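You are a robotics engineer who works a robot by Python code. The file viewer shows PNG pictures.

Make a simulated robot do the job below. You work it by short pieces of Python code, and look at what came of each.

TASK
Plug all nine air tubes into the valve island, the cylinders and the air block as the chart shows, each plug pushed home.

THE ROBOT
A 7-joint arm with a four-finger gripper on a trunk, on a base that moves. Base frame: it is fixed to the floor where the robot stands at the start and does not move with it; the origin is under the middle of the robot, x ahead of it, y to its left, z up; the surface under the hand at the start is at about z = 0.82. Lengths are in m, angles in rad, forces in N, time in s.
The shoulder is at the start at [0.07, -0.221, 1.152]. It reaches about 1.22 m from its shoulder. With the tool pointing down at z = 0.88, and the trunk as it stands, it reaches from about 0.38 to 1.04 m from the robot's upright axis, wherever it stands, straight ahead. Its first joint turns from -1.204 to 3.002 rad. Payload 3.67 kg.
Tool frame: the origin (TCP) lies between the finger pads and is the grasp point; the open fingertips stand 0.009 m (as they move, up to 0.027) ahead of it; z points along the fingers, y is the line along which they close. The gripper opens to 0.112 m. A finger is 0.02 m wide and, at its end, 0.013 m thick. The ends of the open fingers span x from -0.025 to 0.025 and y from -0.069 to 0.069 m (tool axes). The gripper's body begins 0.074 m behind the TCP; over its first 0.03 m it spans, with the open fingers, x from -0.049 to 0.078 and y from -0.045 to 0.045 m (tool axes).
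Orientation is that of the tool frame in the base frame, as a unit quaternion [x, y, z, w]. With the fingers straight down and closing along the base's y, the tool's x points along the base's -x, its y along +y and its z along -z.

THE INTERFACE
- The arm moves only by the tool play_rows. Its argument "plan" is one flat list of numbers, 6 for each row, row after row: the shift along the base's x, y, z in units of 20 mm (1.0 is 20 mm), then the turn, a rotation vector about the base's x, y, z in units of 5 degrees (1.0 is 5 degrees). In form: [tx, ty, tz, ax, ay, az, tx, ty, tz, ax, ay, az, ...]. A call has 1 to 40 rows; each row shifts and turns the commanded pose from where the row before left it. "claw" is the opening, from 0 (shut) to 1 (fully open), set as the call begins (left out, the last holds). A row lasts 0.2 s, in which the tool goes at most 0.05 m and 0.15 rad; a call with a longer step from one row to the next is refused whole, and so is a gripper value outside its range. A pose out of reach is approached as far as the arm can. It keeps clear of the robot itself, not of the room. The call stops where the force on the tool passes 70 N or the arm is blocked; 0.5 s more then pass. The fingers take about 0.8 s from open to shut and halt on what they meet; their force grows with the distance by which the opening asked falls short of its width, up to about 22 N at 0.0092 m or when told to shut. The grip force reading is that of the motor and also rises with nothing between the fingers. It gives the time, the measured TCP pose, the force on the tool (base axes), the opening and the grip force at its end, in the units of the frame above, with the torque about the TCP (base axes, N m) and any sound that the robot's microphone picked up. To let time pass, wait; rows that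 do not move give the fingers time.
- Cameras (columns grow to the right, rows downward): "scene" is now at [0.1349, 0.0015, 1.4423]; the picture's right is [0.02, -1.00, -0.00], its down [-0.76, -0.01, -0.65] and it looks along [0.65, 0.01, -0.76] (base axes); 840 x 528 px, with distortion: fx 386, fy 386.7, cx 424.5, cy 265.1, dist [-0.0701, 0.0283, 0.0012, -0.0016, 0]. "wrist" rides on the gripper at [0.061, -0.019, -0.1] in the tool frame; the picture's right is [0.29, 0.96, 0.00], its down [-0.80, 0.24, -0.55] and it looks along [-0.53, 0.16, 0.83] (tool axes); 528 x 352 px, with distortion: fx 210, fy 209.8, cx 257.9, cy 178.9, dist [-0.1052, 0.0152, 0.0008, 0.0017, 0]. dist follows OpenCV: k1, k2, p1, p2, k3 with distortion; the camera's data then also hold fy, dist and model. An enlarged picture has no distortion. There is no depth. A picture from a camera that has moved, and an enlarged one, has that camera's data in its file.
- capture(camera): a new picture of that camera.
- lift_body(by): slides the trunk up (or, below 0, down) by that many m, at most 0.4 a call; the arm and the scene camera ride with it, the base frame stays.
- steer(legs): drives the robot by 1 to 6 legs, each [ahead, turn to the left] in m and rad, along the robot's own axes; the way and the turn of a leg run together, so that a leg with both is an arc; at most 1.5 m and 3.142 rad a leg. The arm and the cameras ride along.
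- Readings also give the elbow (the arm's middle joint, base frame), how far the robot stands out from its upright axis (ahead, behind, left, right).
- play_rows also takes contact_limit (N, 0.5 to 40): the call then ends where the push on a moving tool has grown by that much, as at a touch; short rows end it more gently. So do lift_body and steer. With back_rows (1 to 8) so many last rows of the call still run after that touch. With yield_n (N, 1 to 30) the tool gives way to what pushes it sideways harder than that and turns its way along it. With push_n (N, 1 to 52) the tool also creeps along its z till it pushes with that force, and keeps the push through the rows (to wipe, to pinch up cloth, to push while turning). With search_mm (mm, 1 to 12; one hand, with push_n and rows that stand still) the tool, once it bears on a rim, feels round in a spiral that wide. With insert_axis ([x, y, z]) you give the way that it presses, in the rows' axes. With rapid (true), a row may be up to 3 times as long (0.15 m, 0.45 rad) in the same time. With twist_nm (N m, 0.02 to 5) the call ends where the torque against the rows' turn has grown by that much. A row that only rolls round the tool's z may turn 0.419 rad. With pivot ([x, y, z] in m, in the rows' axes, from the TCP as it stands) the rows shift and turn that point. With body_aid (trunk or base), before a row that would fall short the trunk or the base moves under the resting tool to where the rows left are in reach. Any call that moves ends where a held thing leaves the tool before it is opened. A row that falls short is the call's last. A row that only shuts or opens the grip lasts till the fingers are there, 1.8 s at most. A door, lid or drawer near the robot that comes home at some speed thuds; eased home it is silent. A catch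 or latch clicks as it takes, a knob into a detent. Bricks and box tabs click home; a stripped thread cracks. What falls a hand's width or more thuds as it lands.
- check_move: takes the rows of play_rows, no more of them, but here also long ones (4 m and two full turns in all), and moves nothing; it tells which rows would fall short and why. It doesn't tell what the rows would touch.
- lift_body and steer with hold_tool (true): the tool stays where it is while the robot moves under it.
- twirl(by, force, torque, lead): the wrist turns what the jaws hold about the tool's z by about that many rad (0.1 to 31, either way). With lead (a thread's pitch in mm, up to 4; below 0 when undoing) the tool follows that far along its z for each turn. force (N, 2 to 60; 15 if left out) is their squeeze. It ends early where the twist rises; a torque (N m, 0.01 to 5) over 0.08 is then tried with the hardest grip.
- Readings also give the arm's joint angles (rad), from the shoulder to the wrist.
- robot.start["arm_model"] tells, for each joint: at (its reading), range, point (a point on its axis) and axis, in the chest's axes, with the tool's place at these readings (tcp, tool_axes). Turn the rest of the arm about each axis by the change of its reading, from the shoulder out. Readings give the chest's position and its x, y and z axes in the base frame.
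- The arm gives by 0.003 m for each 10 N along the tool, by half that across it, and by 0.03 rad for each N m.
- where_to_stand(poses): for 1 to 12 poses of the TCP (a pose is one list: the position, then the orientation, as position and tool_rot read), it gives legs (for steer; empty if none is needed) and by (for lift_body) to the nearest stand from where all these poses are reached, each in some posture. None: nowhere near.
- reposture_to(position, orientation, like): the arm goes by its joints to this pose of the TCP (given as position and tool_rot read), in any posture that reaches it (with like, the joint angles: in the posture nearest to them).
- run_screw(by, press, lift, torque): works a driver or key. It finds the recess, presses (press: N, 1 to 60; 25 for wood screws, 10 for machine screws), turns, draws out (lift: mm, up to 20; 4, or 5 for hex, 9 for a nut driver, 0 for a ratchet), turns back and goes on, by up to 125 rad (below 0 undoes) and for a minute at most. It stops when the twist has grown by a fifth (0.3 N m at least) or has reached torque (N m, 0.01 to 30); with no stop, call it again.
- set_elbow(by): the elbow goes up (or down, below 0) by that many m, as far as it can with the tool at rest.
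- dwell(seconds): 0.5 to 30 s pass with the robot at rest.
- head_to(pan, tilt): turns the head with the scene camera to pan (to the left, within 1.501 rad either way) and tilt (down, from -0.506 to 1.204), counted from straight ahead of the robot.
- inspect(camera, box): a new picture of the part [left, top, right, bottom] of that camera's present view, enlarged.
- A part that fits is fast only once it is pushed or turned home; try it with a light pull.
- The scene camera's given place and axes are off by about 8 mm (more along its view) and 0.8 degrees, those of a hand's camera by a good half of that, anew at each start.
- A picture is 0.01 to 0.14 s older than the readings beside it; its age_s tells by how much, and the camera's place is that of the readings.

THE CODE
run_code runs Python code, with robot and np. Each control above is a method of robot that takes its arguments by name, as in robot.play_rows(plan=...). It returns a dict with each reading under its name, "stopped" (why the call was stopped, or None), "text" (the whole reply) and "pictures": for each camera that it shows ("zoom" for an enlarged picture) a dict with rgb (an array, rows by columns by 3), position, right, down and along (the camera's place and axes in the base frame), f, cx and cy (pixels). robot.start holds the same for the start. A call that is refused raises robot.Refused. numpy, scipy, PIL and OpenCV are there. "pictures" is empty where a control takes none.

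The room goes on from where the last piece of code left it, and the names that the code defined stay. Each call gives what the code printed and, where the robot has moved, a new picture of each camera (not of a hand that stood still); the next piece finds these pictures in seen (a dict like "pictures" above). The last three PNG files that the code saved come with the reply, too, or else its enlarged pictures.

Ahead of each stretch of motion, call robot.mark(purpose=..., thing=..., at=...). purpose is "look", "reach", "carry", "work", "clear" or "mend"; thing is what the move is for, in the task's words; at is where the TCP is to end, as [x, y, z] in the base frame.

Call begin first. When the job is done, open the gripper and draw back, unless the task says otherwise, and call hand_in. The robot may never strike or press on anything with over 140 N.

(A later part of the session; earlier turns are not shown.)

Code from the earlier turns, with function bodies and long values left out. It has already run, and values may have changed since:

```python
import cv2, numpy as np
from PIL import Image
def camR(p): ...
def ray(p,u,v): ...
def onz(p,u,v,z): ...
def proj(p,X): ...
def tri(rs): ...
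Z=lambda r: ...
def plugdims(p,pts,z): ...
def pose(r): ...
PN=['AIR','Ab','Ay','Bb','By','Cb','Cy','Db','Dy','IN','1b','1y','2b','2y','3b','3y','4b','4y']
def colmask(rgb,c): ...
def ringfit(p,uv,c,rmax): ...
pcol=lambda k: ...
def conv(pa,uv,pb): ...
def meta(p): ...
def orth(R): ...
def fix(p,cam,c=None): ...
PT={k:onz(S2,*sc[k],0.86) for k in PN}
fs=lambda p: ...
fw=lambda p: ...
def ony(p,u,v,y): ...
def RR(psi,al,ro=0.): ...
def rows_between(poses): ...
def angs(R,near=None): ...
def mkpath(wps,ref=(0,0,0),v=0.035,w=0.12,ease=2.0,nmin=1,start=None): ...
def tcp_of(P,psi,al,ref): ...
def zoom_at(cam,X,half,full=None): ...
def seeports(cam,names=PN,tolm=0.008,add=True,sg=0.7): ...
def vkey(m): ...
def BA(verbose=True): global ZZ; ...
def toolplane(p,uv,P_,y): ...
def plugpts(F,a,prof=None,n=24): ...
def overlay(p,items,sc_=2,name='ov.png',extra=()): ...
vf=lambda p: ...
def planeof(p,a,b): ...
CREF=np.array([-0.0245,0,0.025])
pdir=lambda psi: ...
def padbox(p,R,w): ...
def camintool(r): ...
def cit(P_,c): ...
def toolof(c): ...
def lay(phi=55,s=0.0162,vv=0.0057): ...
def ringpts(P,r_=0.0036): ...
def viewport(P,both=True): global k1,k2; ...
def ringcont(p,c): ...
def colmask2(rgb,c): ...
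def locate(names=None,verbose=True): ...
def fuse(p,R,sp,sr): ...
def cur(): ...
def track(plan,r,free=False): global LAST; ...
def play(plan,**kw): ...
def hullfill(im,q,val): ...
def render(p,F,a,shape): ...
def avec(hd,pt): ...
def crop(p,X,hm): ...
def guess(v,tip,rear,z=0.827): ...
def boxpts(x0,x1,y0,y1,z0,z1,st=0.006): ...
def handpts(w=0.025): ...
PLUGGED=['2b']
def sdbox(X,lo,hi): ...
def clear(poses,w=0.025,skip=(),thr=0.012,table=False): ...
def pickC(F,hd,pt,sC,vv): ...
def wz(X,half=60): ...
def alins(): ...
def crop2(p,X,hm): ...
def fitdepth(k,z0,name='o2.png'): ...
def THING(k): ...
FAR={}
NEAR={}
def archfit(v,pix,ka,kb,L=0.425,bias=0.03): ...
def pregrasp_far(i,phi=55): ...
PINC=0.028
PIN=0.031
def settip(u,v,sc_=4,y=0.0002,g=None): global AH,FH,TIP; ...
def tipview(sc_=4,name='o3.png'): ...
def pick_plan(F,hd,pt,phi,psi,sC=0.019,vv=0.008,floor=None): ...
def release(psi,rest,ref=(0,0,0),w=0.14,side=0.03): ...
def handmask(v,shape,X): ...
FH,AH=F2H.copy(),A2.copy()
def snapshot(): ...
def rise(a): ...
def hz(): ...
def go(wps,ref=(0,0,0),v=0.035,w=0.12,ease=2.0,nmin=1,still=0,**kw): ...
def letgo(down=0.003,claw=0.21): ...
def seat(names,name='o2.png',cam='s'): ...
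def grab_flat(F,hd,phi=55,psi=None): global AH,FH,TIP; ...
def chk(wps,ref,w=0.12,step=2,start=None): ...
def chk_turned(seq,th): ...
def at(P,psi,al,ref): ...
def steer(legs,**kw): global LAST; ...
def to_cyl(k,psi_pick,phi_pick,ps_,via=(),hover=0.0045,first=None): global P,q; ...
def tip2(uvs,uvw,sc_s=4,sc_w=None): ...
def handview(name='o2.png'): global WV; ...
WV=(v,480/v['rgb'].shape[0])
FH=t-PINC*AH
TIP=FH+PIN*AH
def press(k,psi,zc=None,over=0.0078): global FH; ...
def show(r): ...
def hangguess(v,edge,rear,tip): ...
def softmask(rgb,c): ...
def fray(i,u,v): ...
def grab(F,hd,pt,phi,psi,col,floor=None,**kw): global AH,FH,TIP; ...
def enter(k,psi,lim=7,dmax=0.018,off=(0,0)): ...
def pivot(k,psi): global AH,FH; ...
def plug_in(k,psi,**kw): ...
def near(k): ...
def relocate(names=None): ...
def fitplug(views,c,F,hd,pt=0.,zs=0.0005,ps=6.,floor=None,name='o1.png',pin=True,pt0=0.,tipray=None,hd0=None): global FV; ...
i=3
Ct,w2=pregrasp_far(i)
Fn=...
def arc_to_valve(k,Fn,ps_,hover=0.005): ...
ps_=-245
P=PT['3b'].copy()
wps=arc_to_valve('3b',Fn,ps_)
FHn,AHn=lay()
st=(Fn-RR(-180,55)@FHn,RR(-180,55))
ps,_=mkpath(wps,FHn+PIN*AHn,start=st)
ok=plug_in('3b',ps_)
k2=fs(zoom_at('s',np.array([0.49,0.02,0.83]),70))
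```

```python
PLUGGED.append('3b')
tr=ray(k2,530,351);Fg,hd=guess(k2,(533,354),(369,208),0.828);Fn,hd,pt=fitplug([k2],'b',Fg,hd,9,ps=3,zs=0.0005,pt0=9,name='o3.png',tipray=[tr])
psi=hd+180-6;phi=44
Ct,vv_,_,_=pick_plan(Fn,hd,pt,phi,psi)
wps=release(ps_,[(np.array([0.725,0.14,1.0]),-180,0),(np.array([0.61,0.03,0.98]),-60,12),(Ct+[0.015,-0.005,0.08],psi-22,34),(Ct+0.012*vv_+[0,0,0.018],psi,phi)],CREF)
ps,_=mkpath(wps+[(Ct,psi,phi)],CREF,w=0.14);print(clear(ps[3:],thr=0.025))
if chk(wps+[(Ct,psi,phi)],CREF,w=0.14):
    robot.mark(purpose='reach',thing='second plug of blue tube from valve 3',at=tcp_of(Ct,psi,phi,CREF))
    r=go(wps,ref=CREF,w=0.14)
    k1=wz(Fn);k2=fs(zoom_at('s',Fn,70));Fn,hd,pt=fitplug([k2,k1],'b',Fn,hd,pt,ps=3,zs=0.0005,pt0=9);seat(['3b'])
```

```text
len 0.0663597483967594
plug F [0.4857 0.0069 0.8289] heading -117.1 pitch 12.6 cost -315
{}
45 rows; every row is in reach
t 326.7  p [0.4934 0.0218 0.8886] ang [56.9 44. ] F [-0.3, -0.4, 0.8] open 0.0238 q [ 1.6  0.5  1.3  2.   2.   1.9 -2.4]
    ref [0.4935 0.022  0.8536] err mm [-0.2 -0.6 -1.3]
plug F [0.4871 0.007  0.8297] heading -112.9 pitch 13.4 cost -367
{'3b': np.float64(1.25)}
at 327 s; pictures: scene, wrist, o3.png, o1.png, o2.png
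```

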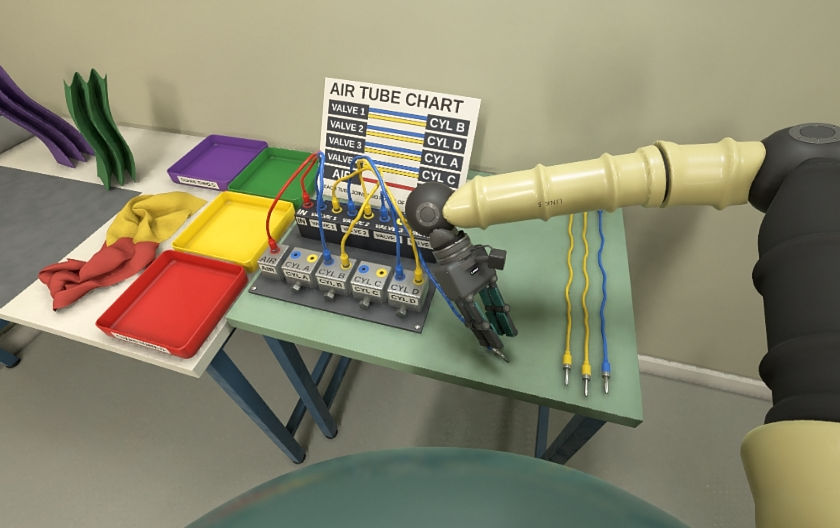

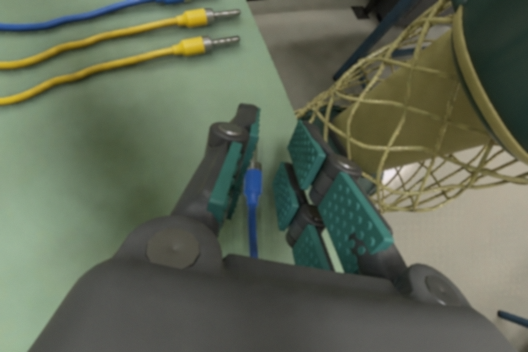

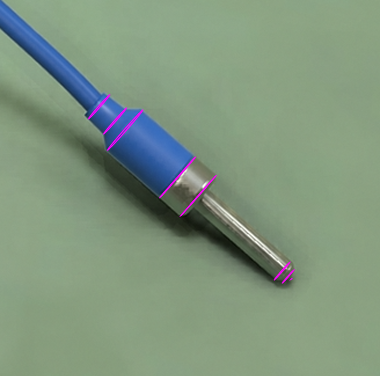

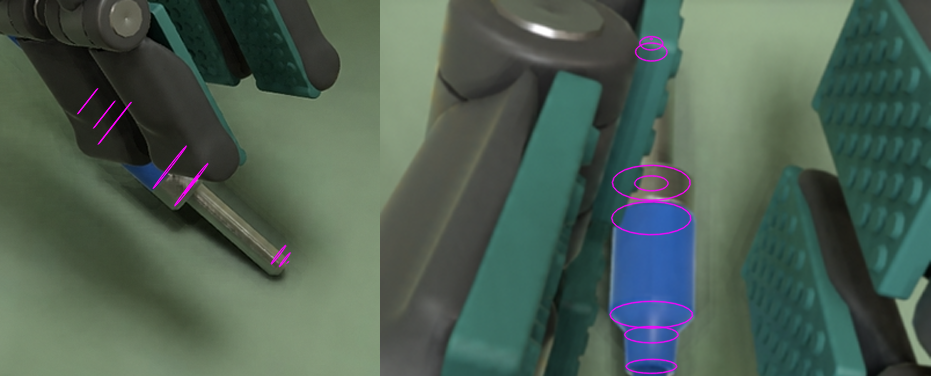

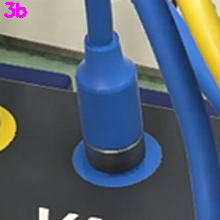

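```python
Fn=np.array([0.4863,0.007,0.829]);hd,pt=-117,12;psi=59
def over_top(F0,psi0,yk):
    return [(F0+[0.004,0.008,0.04],psi0,45),(np.array([0.51,0.5*F0[1]+0.08,1.07]),48,54),(np.array([0.50,0.20,1.19]),25,54),(np.array([0.475,yk-0.07,1.17]),-8,38),(np.array([0.485,yk+0.005,1.05]),-18,-8)]
wps=over_top(Fn,psi,PT['Ab'][1]);FHn,AHn=lay(56,0.019,0.008)
if chk(wps+[(PT['Ab']+[0,0,.02],-15,-35)],FHn,start=(Fn-RR(psi,phi)@FHn,RR(psi,phi))) and grab(Fn,hd,pt,phi,psi,'b'):
    P=PT['Ab'].copy();ps_=-16
    robot.mark(purpose='carry',thing=THING('Ab'),at=tcp_of(P+[0,0,0.005],ps_,alins(),TIP))
    r=go(wps,ref=FH,v=0.03);q=tipview(3);k3=Z(robot.inspect(camera='scene',box=[215,120,445,330]));Image.fromarray(k3['rgb']).save('o2.png')
```

```text
33 rows; every row is in reach
t 328.4  p [0.4957 0.0254 0.8605] ang [58.9 44.1] F [-0.4, -0.5, -0.5] open 0.0238 q [ 1.7  0.5  1.1  2.   2.   1.8 -2.4]
    ref [0.4958 0.0256 0.8255] err mm [0.2 0.6 0.4]
plug shift along, across mm 2 0
FH [-0.006  -0.0002  0.0387] alpha -33.92505655905778
t 329.0  p [0.4959 0.0256 0.8606] ang [58.9 44.1] F [0.18, 0.21, 0.14] open 0.0135 q [ 1.7  0.5  1.1  2.   2.   1.8 -2.4]
t 335.4  p [0.4748 0.44   1.0874] ang [-18.1  -8.1] F [0.6, -1.3, -0.3] open 0.0135 q [ 2.2 -0.1  1.2  1.6  2.1  1.3 -1. ]
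    ref [0.4855 0.4363 1.0499] err mm [ 0.5 -0.6 -0.1]
pred [240. 303.] radius px 32.9
at 335 s; pictures: scene, wrist, o1.png, o3.png, o2.png
```

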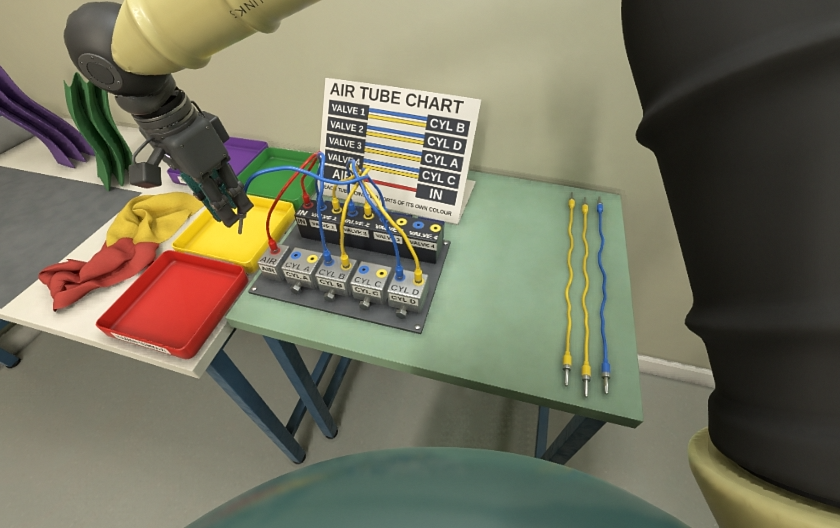

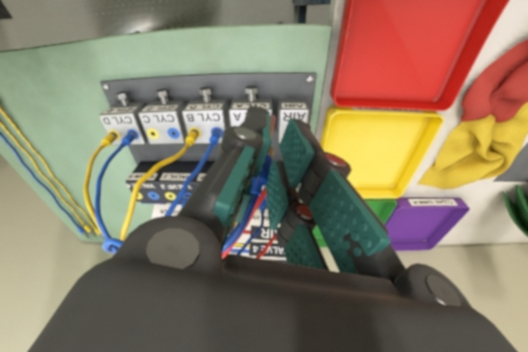

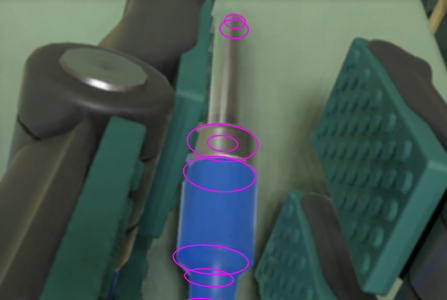

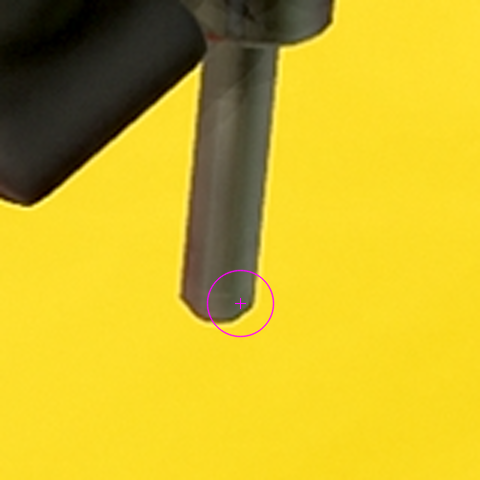

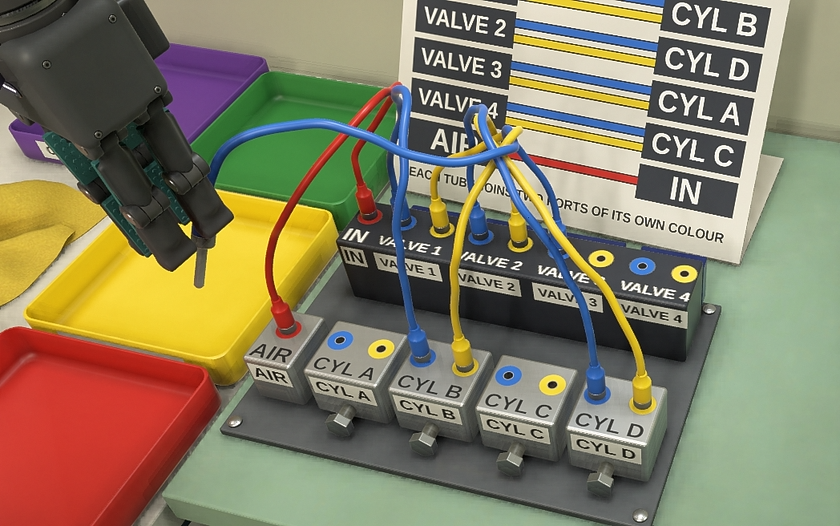

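```python
import inspect as _I
print(cur()); print(PLUGGED)
q=tipview(3)
```

```text
(array([0.4748, 0.44  , 1.0874]), array([[-0.9408,  0.3109,  0.1349],
       [ 0.3079,  0.9504, -0.0433],
       [-0.1417,  0.0008, -0.9899]]))
['2b', 'Db', 'Dy', '2y', '1y', 'By', '1b', 'Bb', 'IN', 'AIR', '3b']
pred [240. 303.] radius px 32.9
at 335 s; pictures: o3.png
```

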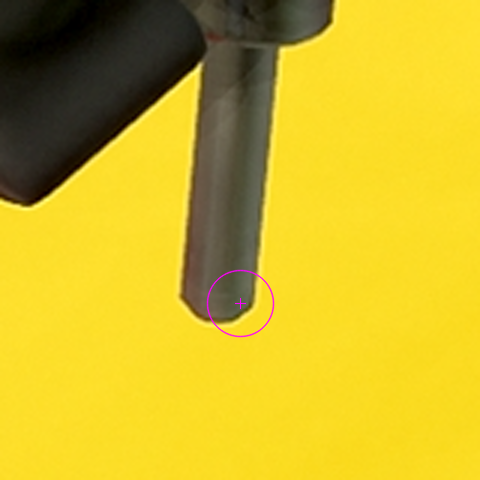

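```python
settip(218,291,3,y=-0.0005)
al=alins(); P=PT['Ab'].copy(); ps_=-16
wps=[(P+[-0.045,0.003,0.06],ps_,al+8),(P+[-0.028,0,0.028],ps_,al+2),(P+[-0.002,0,0.018],ps_,al),(P+[0,0,0.007],ps_,al)]
print(al,P,clear(mkpath(wps,TIP)[0][2:],0.014),chk(wps,TIP))
fs(zoom_at('s',P+[0,0,0.06],260))
```

```text
grip-to-tip 0.0441 moved [ 1.  -0.3 -3. ]
FH [-0.0063 -0.0005  0.0366] alpha -37.1 pin depth free mm 20.5 tip-port [-95.7   8.8 145.5]
9 rows; every row is in reach
-37.149429919730174 [0.5669 0.4319 0.8794] {} True
at 335 s; pictures: scene, wrist, 996_zoom.png
```

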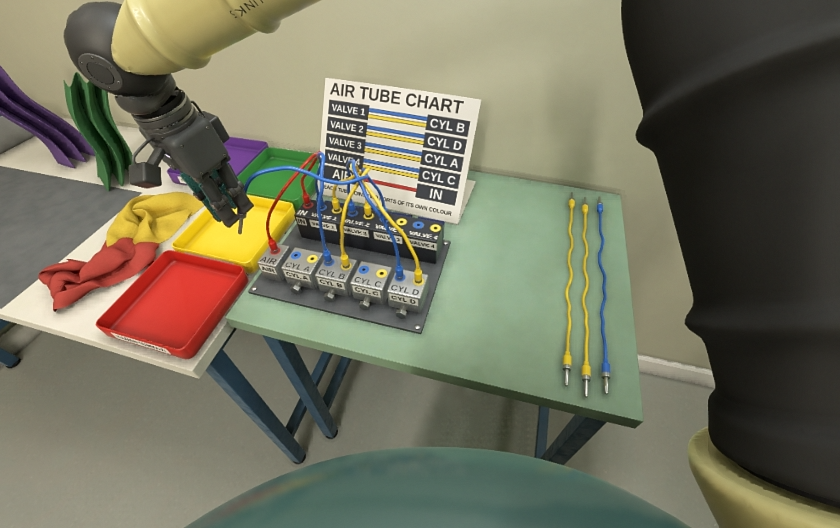

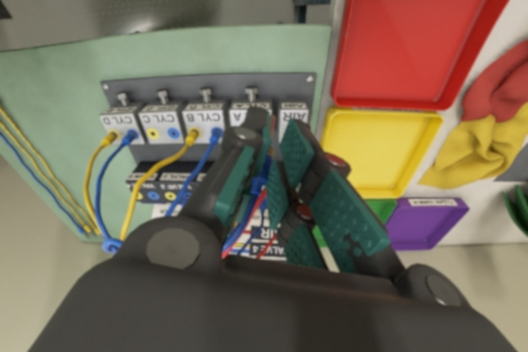

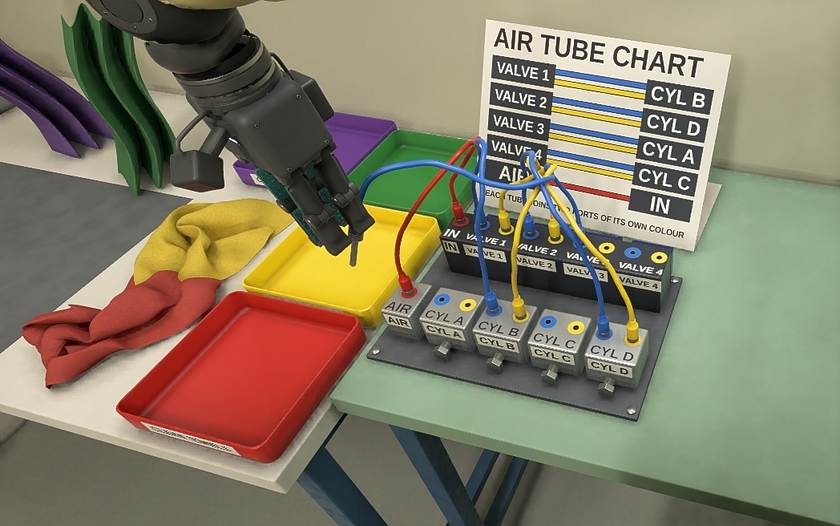

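```python
robot.mark(purpose='carry',thing=THING('Ab'),at=tcp_of(P+[0,0,0.007],ps_,al,TIP))
r=go(wps,ref=TIP);p,R=relocate(near('Ab'));q=tipview();handview()
```

```text
t 337.6  p [0.5427 0.4397 0.9436] ang [-16.1 -37.2] F [0.2, 0.2, -0.6] open 0.0135 q [ 2.1 -0.3  1.1  1.6  1.6  1.4 -0.8]
    ref [0.5687 0.4318 0.8872] err mm [ 1.8 -0.1  0.8]
rings ['AIR', 'Ay', 'Bb', 'By', 'Cb'] corr mm [0.5 0.5 0.4] mrad [-0.9  0.3 -1.1] r 10.32 rms 0.24
pred [279. 309.] radius px 35.4
at 338 s; pictures: scene, wrist, o3.png, o2.png
```

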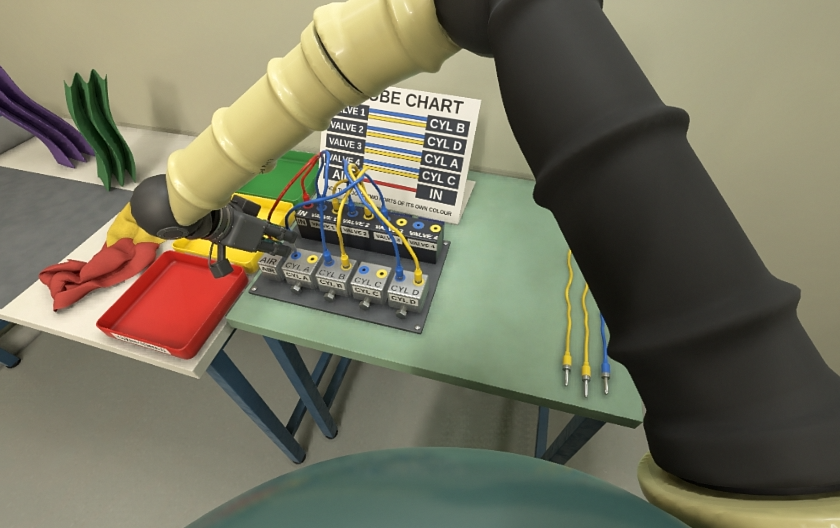

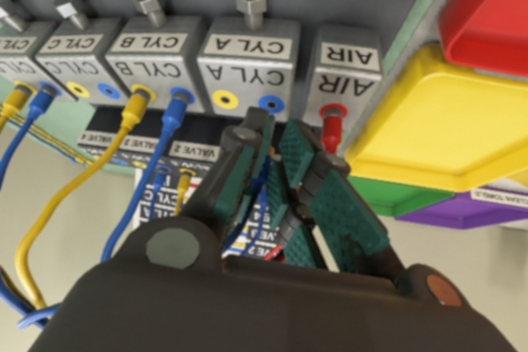

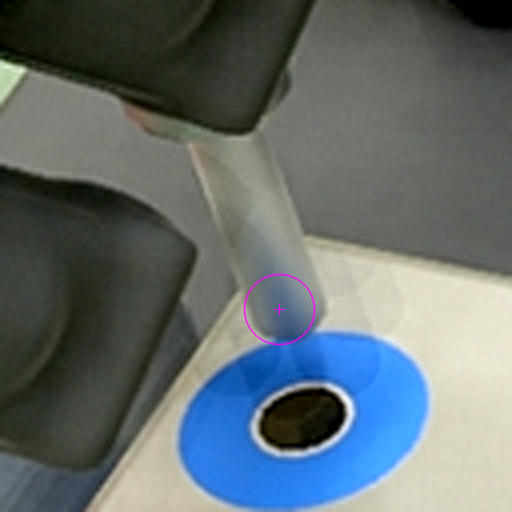

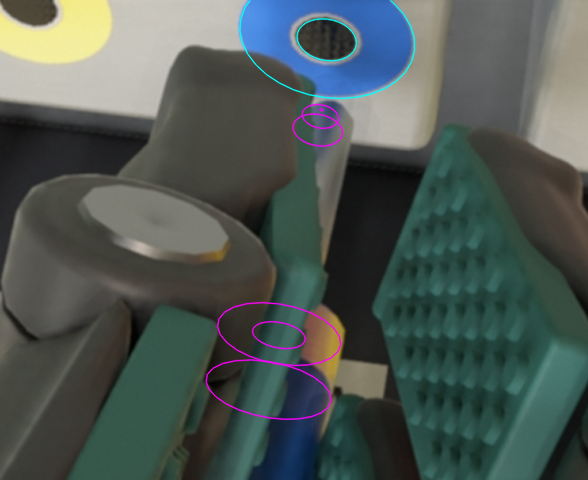

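```python
t=tip2((287,305),(327,127)); print(t, FH+PINC*AH)
for y in (-0.0015,-0.0005,0.0005,0.001):
    p,R=cur();tt=toolplane(q,((287+.5)/4-.5,(305+.5)/4-.5),(p,R),y);print(y,tt,(proj(WV[0],p+R@tt)[0]+.5)*WV[1]-.5)
```

```text
tip centre [0.0104 0.001  0.0617] vs port [5.1 1.6 8.7] miss mm 0.2
[0.0104 0.001  0.0617] [ 0.0107 -0.0005  0.059 ]
-0.0015 [ 0.01   -0.0015  0.0585] [307.5963 134.1719]
-0.0005 [ 0.0101 -0.0005  0.0597] [315.4611 132.0171]
0.0005 [0.0103 0.0005 0.061 ] [323.2157 129.8924]
0.001 [0.0104 0.001  0.0616] [327.0524 128.8412]
at 338 s; pictures: none, as the robot has not moved
```

```python
settip(287,305,4,y=0.0007)
ok=plug_in('Ab',ps_);print(ok,PLUGGED)
```

```text
grip-to-tip 0.0477 moved [-0.3  1.2  2.3]
FH [-0.0058  0.0007  0.0384] alpha -35.1 pin depth free mm 23.3 tip-port [5.  1.3 6.2]
t 340.0  p [0.5404 0.439  0.9204] ang [-15.8 -35.9] F [3.7, -0.6, 5.2] open 0.0135 q [ 2.  -0.3  1.1  1.6  1.6  1.4 -0.8]
rings ['AIR', 'Ay', 'Bb', 'By', 'Cb'] corr mm [-0.2 -0.4  0.6] mrad [-0.9  0.7 -0.7] r 10.34 rms 0.25
tip vs port [ -0.8   0.8 -17.2]
t 341.9  p [0.5463 0.4371 0.9264] ang [-15.9  -9.6] F [0.1, -0.7, 0.6] open 0.0175 q [ 1.9 -0.1  1.2  1.6  1.8  1.3 -1. ]
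    ref [0.5664 0.4314 0.9101] err mm [-0.4 -0.5 -0.6]
plug collar above port mm 15.5 score -0.9 expected 14.3
t 342.5  p [0.5461 0.4372 0.926 ] ang [-15.9  -9.6] F [-0.04, 0.07, 0.36] open 0.0137 q [ 1.9 -0.1  1.2  1.6  1.8  1.3 -1. ]
t 344.3  p [0.545  0.4375 0.9125] ang [-16.1 -10.1] F [0.35, 1.71, 20.11] open 0.0137 q [ 1.9 -0.1  1.2  1.6  1.7  1.3 -1. ] heard: snap
    ref [0.5654 0.4317 0.8811] err mm [-1.5 -0.2  9.5]
t 345.2  p [0.5461 0.4384 0.913 ] ang [-16.   -9.4] F [-1.55, 3.48, -2.62] open 0.0137 q [ 1.9 -0.1  1.2  1.6  1.8  1.3 -1. ]
push N 20.11 pull N -2.62 collar mm 1.7 2.0
t 346.1  p [0.5463 0.4363 0.9151] ang [-16.  -10.1] F [-0.07, -0.32, 0.4] open 0.0235 q [ 1.9 -0.1  1.2  1.6  1.8  1.3 -1. ]
rings ['Bb', 'By', 'Cb'] corr mm [0.8 1.2 1. ] mrad [-0.  -0.5 -0.1] r 10.25 rms 0.17
plug collar above port mm 1.5 score -0.87 expected 0.0
True ['2b', 'Db', 'Dy', '2y', '1y', 'By', '1b', 'Bb', 'IN', 'AIR', '3b', 'Ab']
at 346 s; pictures: scene, wrist, o2.png
```

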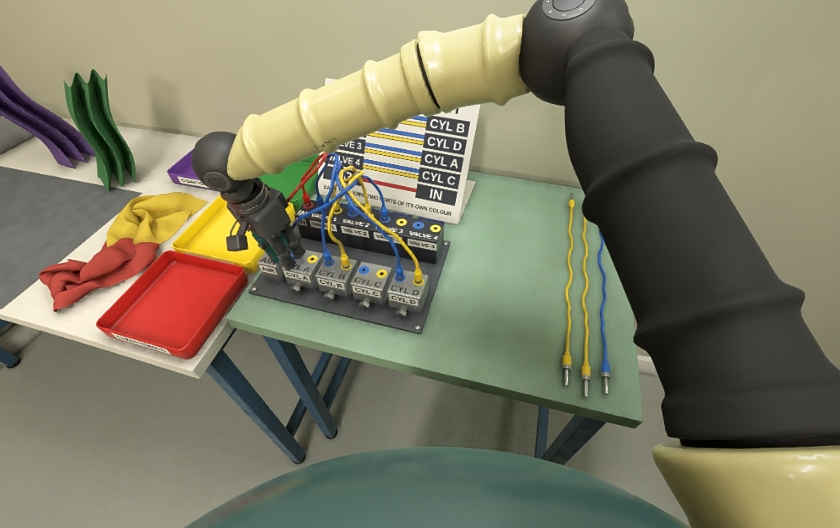

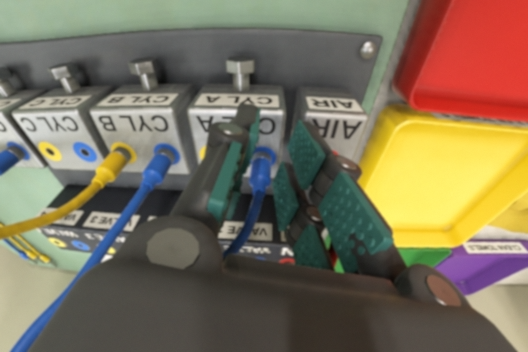

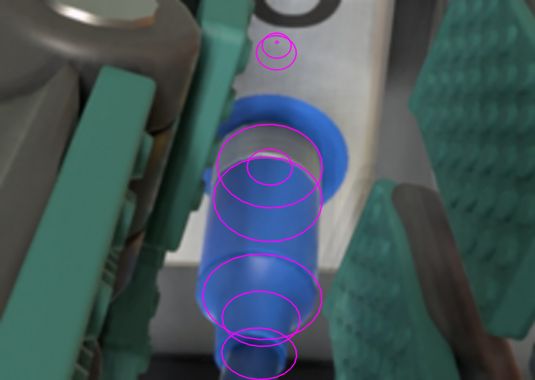

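```python
i=5;y=FAR[i][1];print(FAR[5:],NEAR[5:])
Ct,w2=pregrasp_far(i)
wps=release(ps_,[((0.455,0.40,0.97),-22,-5),((0.46,0.15,0.98),-60,2),((0.64,y,0.97),-125,22),((0.86,y,0.895),-172,49),w2[-1]],CREF)
print(clear(mkpath(wps,CREF)[0][2:],0.0235))
if chk(wps,CREF):
    robot.mark(purpose='reach',thing='yellow air tube for valve 3',at=tcp_of(Ct,-180,55,CREF))
    r=go(wps,ref=CREF)
    Fn,hd,pt=fitplug([wz(FAR[i])],'y',FAR[i],0,0,ps=1,zs=0.0003,pin=False)
```

```text
Traceback (most recent call last):
  File "code115", line 1, in <module>
    i=5;y=FAR[i][1];print(FAR[5:],NEAR[5:])
                          ~~~^^^^
KeyError: slice(5, None, None)
at 346 s; pictures: none, as the robot has not moved
```

```python
i=5;y=FAR[i][1];print([(j,FAR[j],NEAR[j]) for j in (5,6,7)])
Ct,w2=pregrasp_far(i)
wps=release(ps_,[((0.455,0.40,0.97),-22,-5),((0.46,0.15,0.98),-60,2),((0.64,y,0.97),-125,22),((0.86,y,0.895),-172,49),w2[-1]],CREF)
print(clear(mkpath(wps,CREF)[0][2:],0.0235))
if chk(wps,CREF):
    robot.mark(purpose='reach',thing='yellow air tube for valve 3',at=tcp_of(Ct,-180,55,CREF))
    r=go(wps,ref=CREF)
    Fn,hd,pt=fitplug([wz(FAR[i])],'y',FAR[i],0,0,ps=1,zs=0.0003,pin=False)
```

```text
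[(5, array([ 0.9654, -0.1199,  0.827 ]), array([ 0.4835, -0.1203,  0.8268])), (6, array([ 0.9531, -0.1534,  0.827 ]), array([ 0.4718, -0.1533,  0.8269])), (7, array([ 0.9667, -0.1908,  0.827 ]), array([ 0.486 , -0.1874,  0.8269]))]
{}
37 rows; every row is in reach
t 354.4  p [ 0.9345 -0.1177  0.8749] ang [-179.9   55.3] F [-0.6, -0.6, -0.4] open 0.0235 q [1.8 0.9 1.  1.9 0.5 1.  1.7]
    ref [ 0.9411 -0.1175  0.8405] err mm [-0.9  2.4 -2. ]
plug F [ 0.9647 -0.1186  0.827 ] heading 0.0 pitch -0.0 cost -382
at 354 s; pictures: scene, wrist, o1.png
```

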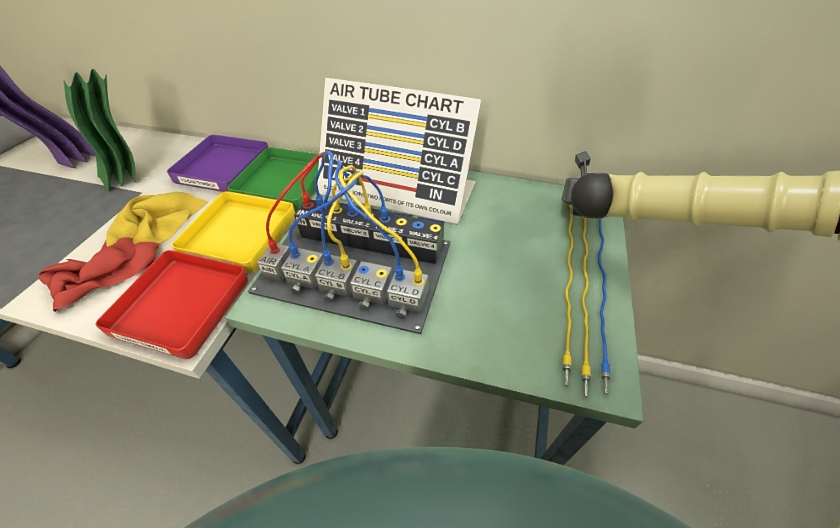

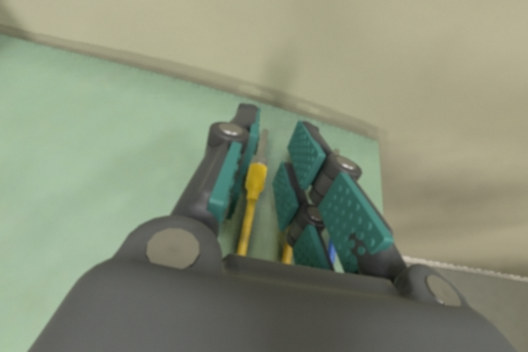

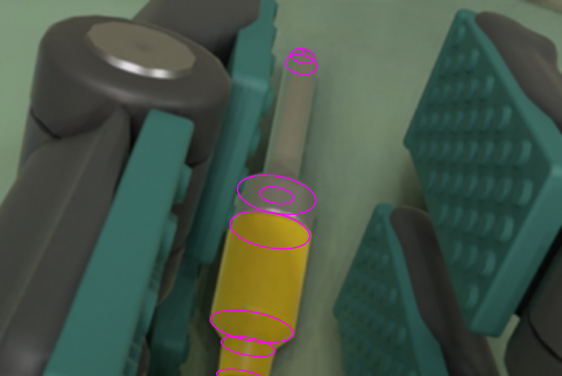

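```python
ok=grab_flat(Fn,0);print(ok)
if ok:
    k='3y';P=PT[k].copy();ps_=-245
    wps=arc_to_valve(k,Fn,ps_)
    print(clear(mkpath(wps,TIP)[0][2:],0.014))
    if chk(wps,TIP):
        robot.mark(purpose='carry',thing=THING(k),at=tcp_of(P+[0,0,0.005],ps_,-35,TIP))
        r=go(wps,ref=TIP);p,R=relocate(near(k));q=tipview();handview()
```

```text
t 356.4 stopped in row 7: the force on the tool changed by p [ 0.9424 -0.1207  0.8555] ang [-180.   55.] F [0.4, -1.5, 2.7] open 0.0231 q [1.8 0.9 1.  1.8 0.5 1.  1.7]
    ref [ 0.9488 -0.1207  0.8211] err mm [ 1.5 -2.1  4.1]
C [ 0.9488 -0.1207  0.8211] FH [-0.0107 -0.0002  0.0347]
t 357.0  p [ 0.9423 -0.1206  0.8555] ang [-180.    55.1] F [0.02, -0.15, 2.14] open 0.0136 q [1.8 0.9 1.  1.8 0.5 1.  1.7]
True
{}
22 rows; every row is in reach
t 361.6  p [0.7059 0.2224 0.9562] ang [-245.   -35.1] F [0.0, -0.6, -0.1] open 0.0132 q [1.8 0.6 1.3 1.7 2.2 0.9 2.3]
    ref [0.6937 0.2485 0.9029] err mm [-2.5  1.5 -1.6]
rings ['4y', '4b', 'Cy'] corr mm [-0.6 -0.3  1. ] mrad [1.9 0.4 2.1] r 10.42 rms 0.21
pred [259. 309.] radius px 34.4
at 362 s; pictures: scene, wrist, o3.png, o2.png
```

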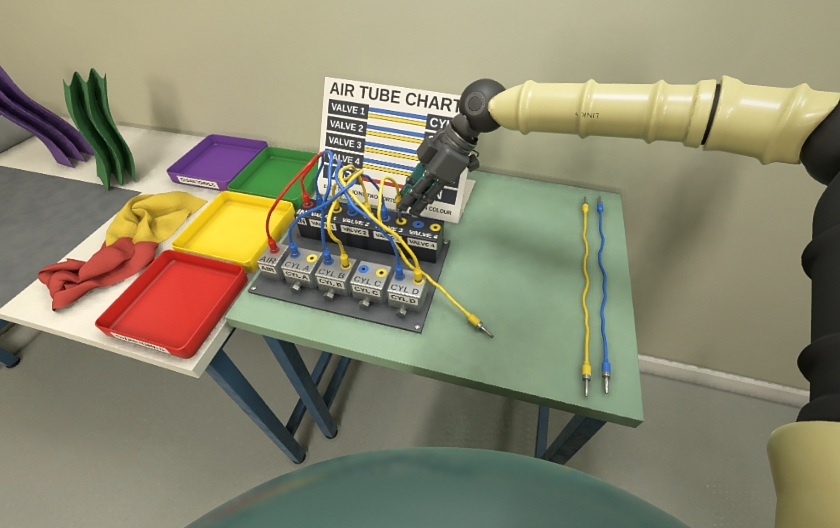

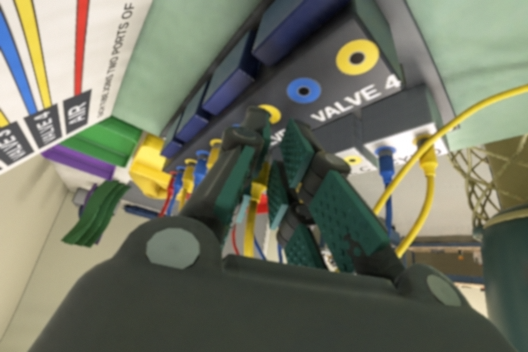

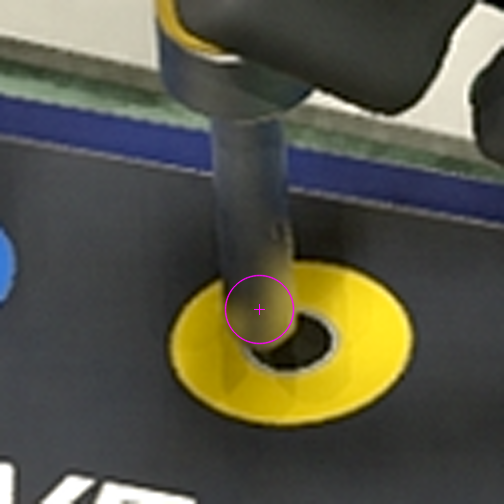

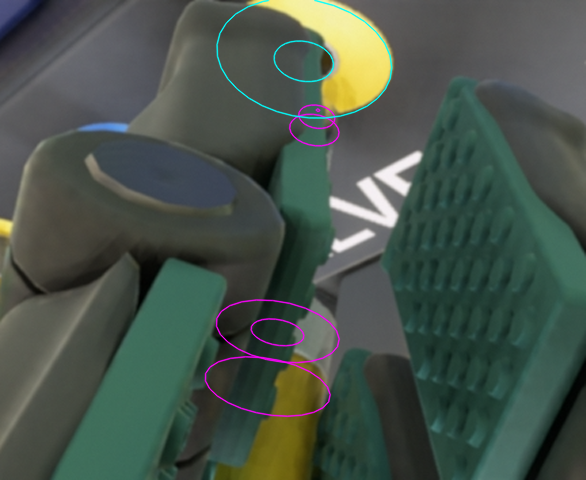

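```python
settip(262,313,4,y=-0.0008)
ok=plug_in(k,ps_);print(ok,PLUGGED)
v=fs(zoom_at('s',np.array([0.52,0.07,0.83]),110))
```

```text
grip-to-tip 0.047 moved [ 0.8 -0.6  0.7]
FH [-0.01   -0.0008  0.0355] alpha -35.4 pin depth free mm 18.4 tip-port [-3.4  1.1  3. ]
t 363.8 stopped in row 7: the force on the tool changed by p [0.7102 0.2208 0.9398] ang [-244.9  -35.3] F [-1.1, 0.3, -2.0] open 0.0132 q [1.8 0.6 1.3 1.7 2.2 0.9 2.2]
rings ['4y', '4b', 'Cy'] corr mm [-1.9  0.1  0.9] mrad [-1.   0.8  0.2] r 10.5 rms 0.2
tip vs port [  1.1  -0.5 -13.5]
t 365.7  p [0.7056 0.2272 0.9508] ang [-244.9  -10.3] F [0.0, 0.3, -0.7] open 0.0176 q [2.  0.4 1.1 1.7 2.  1.1 2.5]
    ref [0.6966 0.2464 0.9347] err mm [ 0.5 -0.6  0.2]
plug collar above port mm 18.5 score -0.66 expected 18.0
t 366.8  p [0.7058 0.2272 0.9509] ang [-244.9  -10.2] F [-0.37, 0.19, 0.19] open 0.0138 q [2.  0.4 1.1 1.7 2.  1.1 2.5]
t 368.9  p [0.7062 0.2272 0.9346] ang [-245.   -10.2] F [1.52, -2.3, 15.89] open 0.0138 q [1.9 0.4 1.1 1.7 2.  1.1 2.5] heard: snap
    ref [0.6973 0.2464 0.9018] err mm [ 1.1 -0.6 10.1]
t 369.8  p [0.7057 0.2275 0.9354] ang [-245.    -9.9] F [1.45, -0.2, -1.71] open 0.0138 q [1.9 0.4 1.1 1.7 2.  1.1 2.5]
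push N 15.89 pull N -1.71 collar mm 2.3 2.9
t 371.0  p [0.7057 0.2275 0.936 ] ang [-245.  -10.] F [0.03, -0.18, -0.09] open 0.0236 q [1.9 0.4 1.1 1.7 2.  1.1 2.5]
rings ['4y', '4b'] corr mm [-0.8 -0.2  0.4] mrad [ 0.   0.  -0.6] r 10.48 rms 0.14
plug collar above port mm 1.0 score -0.28 expected 0.0
False ['2b', 'Db', 'Dy', '2y', '1y', 'By', '1b', 'Bb', 'IN', 'AIR', '3b', 'Ab']
at 371 s; pictures: scene, wrist, o2.png
```

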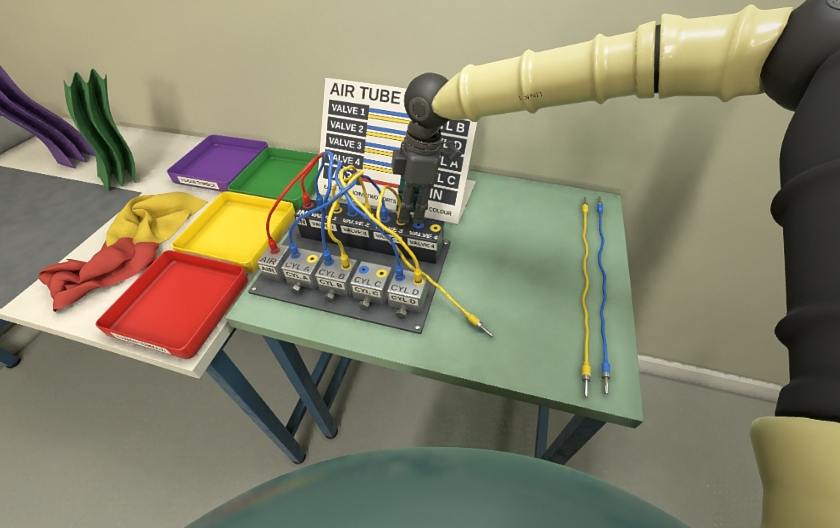

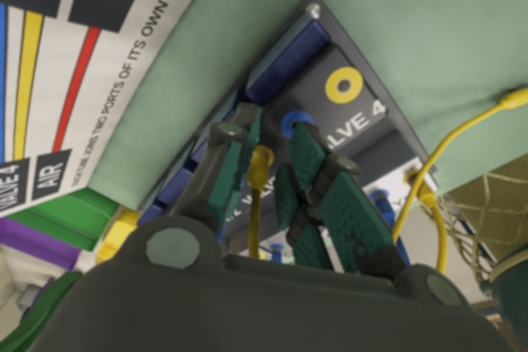

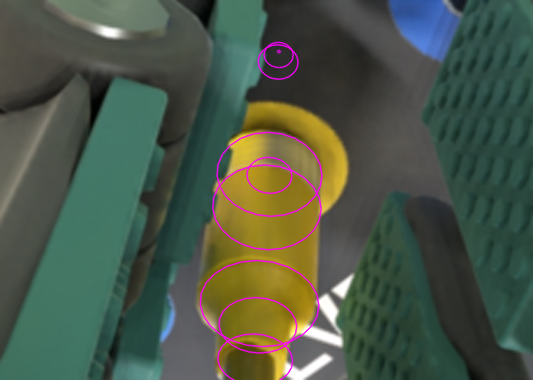

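```python
s=seat(['3y','3b','Ab','Db','Dy'])
v=fs(zoom_at('s',np.array([0.50,0.06,0.83]),90));Image.fromarray(v['rgb']).save('o1.png')
v2=fs(zoom_at('s',np.array([0.62,0.24,0.94]),200));Image.fromarray(v2['rgb']).save('o3.png')
```

```text
{'3y': np.float64(21.75), '3b': np.float64(1.5), 'Ab': np.float64(1.25), 'Db': np.float64(1.5), 'Dy': np.float64(1.75)}
at 371 s; pictures: o2.png, o1.png, o3.png
```

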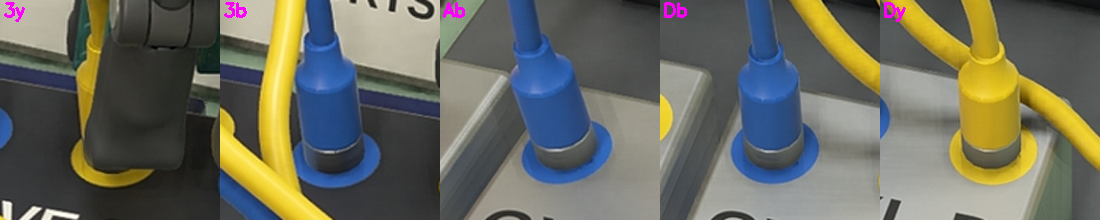

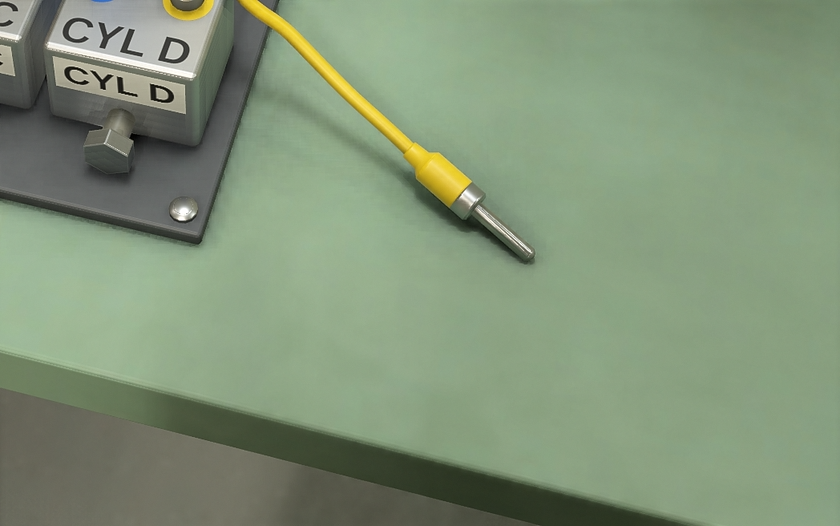

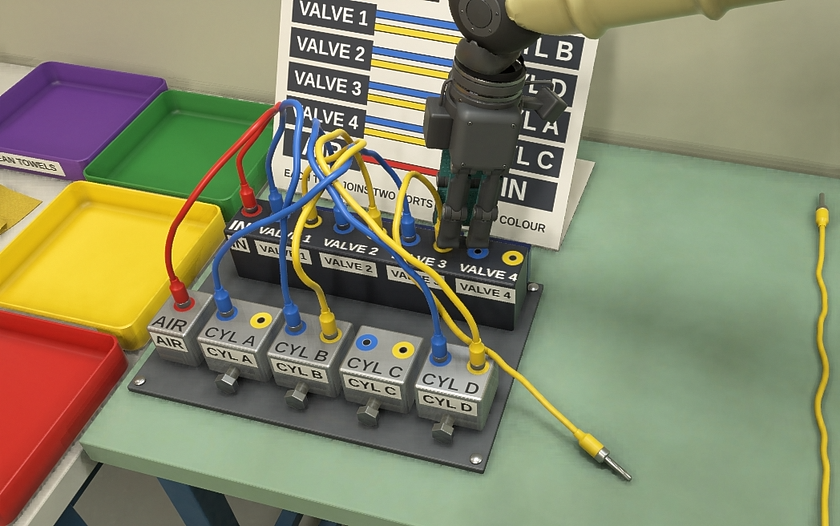

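```python
PLUGGED.append('3y')
F,hd=guess(v,(533,260),(412,153),z=0.830);print(F,hd)
Fn,hd,pt=fitplug([v],'y',F,hd,12,pt0=12)
psi=hd+180-6;phi=44
Ct,vv_,F2,a2=pick_plan(Fn,hd,pt,phi,psi);print(psi,Ct)
wps=release(-245,[((0.725,0.14,1.0),-180,0),((0.61,0.03,0.98),-60,12),(Ct+[.015,-.005,.08],psi-22,34),(Ct+0.012*vv_+[0,0,.018],psi,phi)],CREF)
print(clear(mkpath(wps,CREF,w=0.14)[0][2:],0.0235),chk(wps,CREF))
```

```text
len 0.06787467503559053
[0.5308 0.0441 0.83  ] -123.98196907482985
plug F [0.5307 0.0428 0.8297] heading -115.8 pitch 14.4 cost -341
58.169005101744176 [0.5398 0.061  0.8267]
50 rows; every row is in reach
{} True
at 371 s; pictures: scene, wrist, o1.png
```

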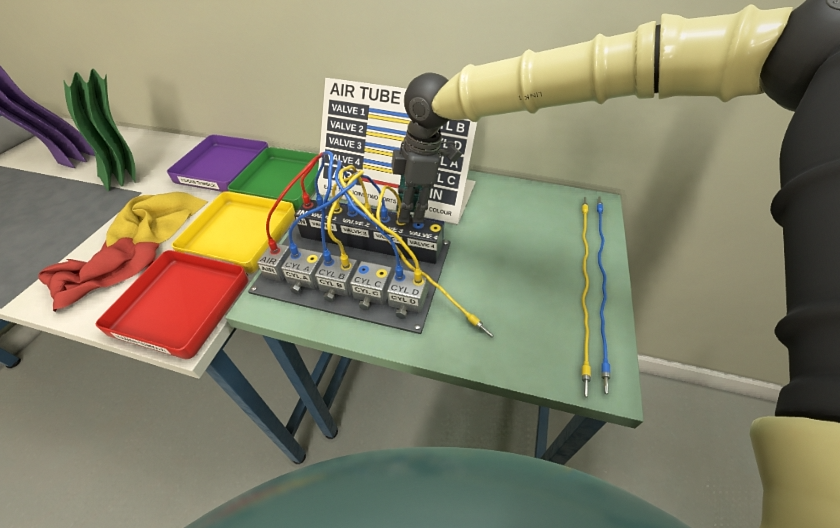

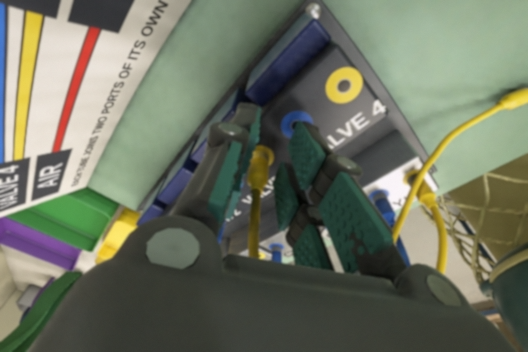

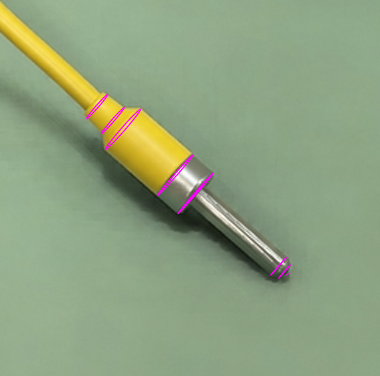

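```python
R=RR(psi,phi);p=Ct-R@CREF;print(p,R[:,2],R[:,0],CREF)
for d in (0.05,0.1,0.15,0.2,0.3): print(d,p-d*R[:,2])
print({k:PT[k] for k in PN})
```

```text
[0.5397 0.0608 0.8617] [-0.3664 -0.5902 -0.7193] [-0.3794 -0.6112  0.6947] [-0.0245  0.      0.025 ]
0.05 [0.558  0.0903 0.8977]
0.1 [0.5763 0.1198 0.9336]
0.15 [0.5946 0.1493 0.9696]
0.2 [0.613  0.1788 1.0056]
0.3 [0.6496 0.2379 1.0775]
{'AIR': array([0.567 , 0.4793, 0.8794]), 'Ab': array([0.5669, 0.4319, 0.8794]), 'Ay': array([0.5668, 0.3949, 0.8794]), 'Bb': array([0.5667, 0.3579, 0.8794]), 'By': array([0.5666, 0.321 , 0.8794]), 'Cb': array([0.5666, 0.284 , 0.8794]), 'Cy': array([0.5665, 0.2471, 0.8794]), 'Db': array([0.5665, 0.2102, 0.8794]), 'Dy': array([0.5664, 0.1733, 0.8794]), 'IN': array([0.6967, 0.4651, 0.8996]), '1b': array([0.6966, 0.4316, 0.8996]), '1y': array([0.6965, 0.3946, 0.8996]), '2b': array([0.6964, 0.3576, 0.8996]), '2y': array([0.6963, 0.3207, 0.8996]), '3b': array([0.6962, 0.2838, 0.8996]), '3y': array([0.6962, 0.247 , 0.8996]), '4b': array([0.6962, 0.2101, 0.8995]), '4y': array([0.6961, 0.1732, 0.8995])}
at 371 s; pictures: none, as the robot has not moved
```

```python
psi=hd+180-20;phi=39
Ct,vv_,F2,a2=pick_plan(Fn,hd,pt,phi,psi);print(psi,Ct)
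wps=release(-245,[((0.725,0.14,1.0),-180,0),((0.61,0.03,0.98),-65,12),(Ct+[.015,-.005,.08],psi-18,30),(Ct+0.012*vv_+[0,0,.018],psi,phi)],CREF)
print(clear(mkpath(wps,CREF,w=0.14)[0][2:],0.03))
if chk(wps,CREF):
    robot.mark(purpose='reach',thing='free plug of the yellow air tube from valve 3',at=tcp_of(Ct,psi,phi,CREF))
    r=go(wps,ref=CREF,w=0.14,claw=0.27)
    Fn,hd,pt=fitplug([wz(Fn),fs(zoom_at('s',Fn,90))],'y',Fn,hd,pt,pt0=12)
    s=seat(['3y','3b'])
```

```text
44.169005101744176 [0.5404 0.0606 0.8267]
{}
48 rows; every row is in reach
t 380.3  p [0.5367 0.0573 0.8922] ang [44.1 39. ] F [-0.7, -0.8, 0.0] open 0.0304 q [ 1.7  0.5  1.3  1.9  2.1  1.8 -2.3]
    ref [0.5391 0.0595 0.8574] err mm [0.8 1.  1. ]
plug F [0.5324 0.0424 0.8297] heading -116.3 pitch 14.3 cost -376
{'3y': np.float64(1.25), '3b': np.float64(1.5)}
at 380 s; pictures: scene, wrist, o1.png, o2.png
```

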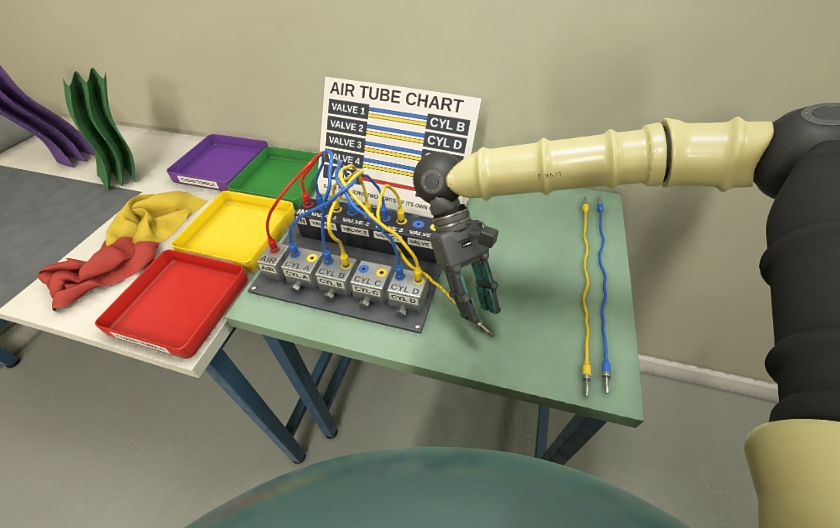

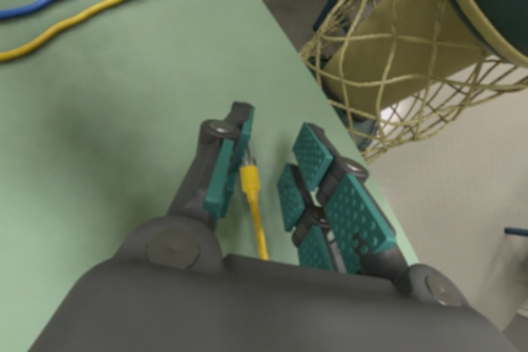

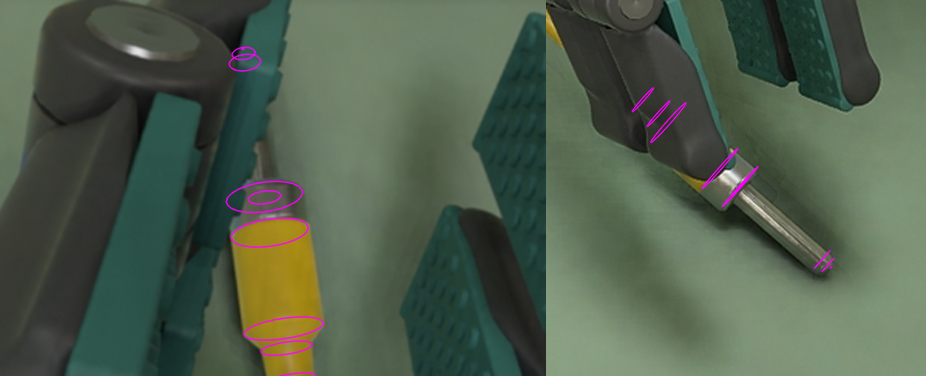

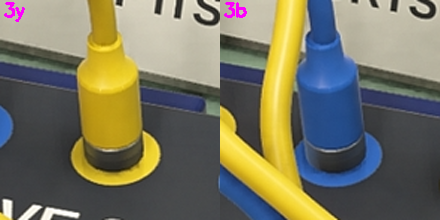

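```python
ok=grab(Fn,hd,pt,phi,psi,'y');print(ok)
wps=over_top(Fn,psi,PT['Ay'][1]);print(wps)
```

```text
t 381.9  p [0.5401 0.0573 0.8607] ang [44.1 39.1] F [0.3, -0.5, -1.0] open 0.0304 q [ 1.7  0.5  1.2  1.9  2.1  1.7 -2.3]
    ref [0.5425 0.0595 0.8258] err mm [ 0.2 -0.6 -0.9]
plug shift along, across mm 0 1
FH [-0.0064 -0.0002  0.0346] alpha -36.57881550251433
t 382.7  p [0.5396 0.0572 0.8602] ang [44.1 39.1] F [-0.05, -0.01, -0.15] open 0.0137 q [ 1.7  0.5  1.2  1.9  2.1  1.7 -2.3]
True
[(array([0.5364, 0.0504, 0.8697]), np.float64(44.169005101744176), 45), (array([0.51  , 0.1012, 1.07  ]), 48, 54), (array([0.5 , 0.2 , 1.19]), 25, 54), (array([0.475 , 0.3249, 1.17  ]), -8, 38), (array([0.485 , 0.3999, 1.05  ]), -18, -8)]
at 383 s; pictures: scene, wrist, o1.png
```

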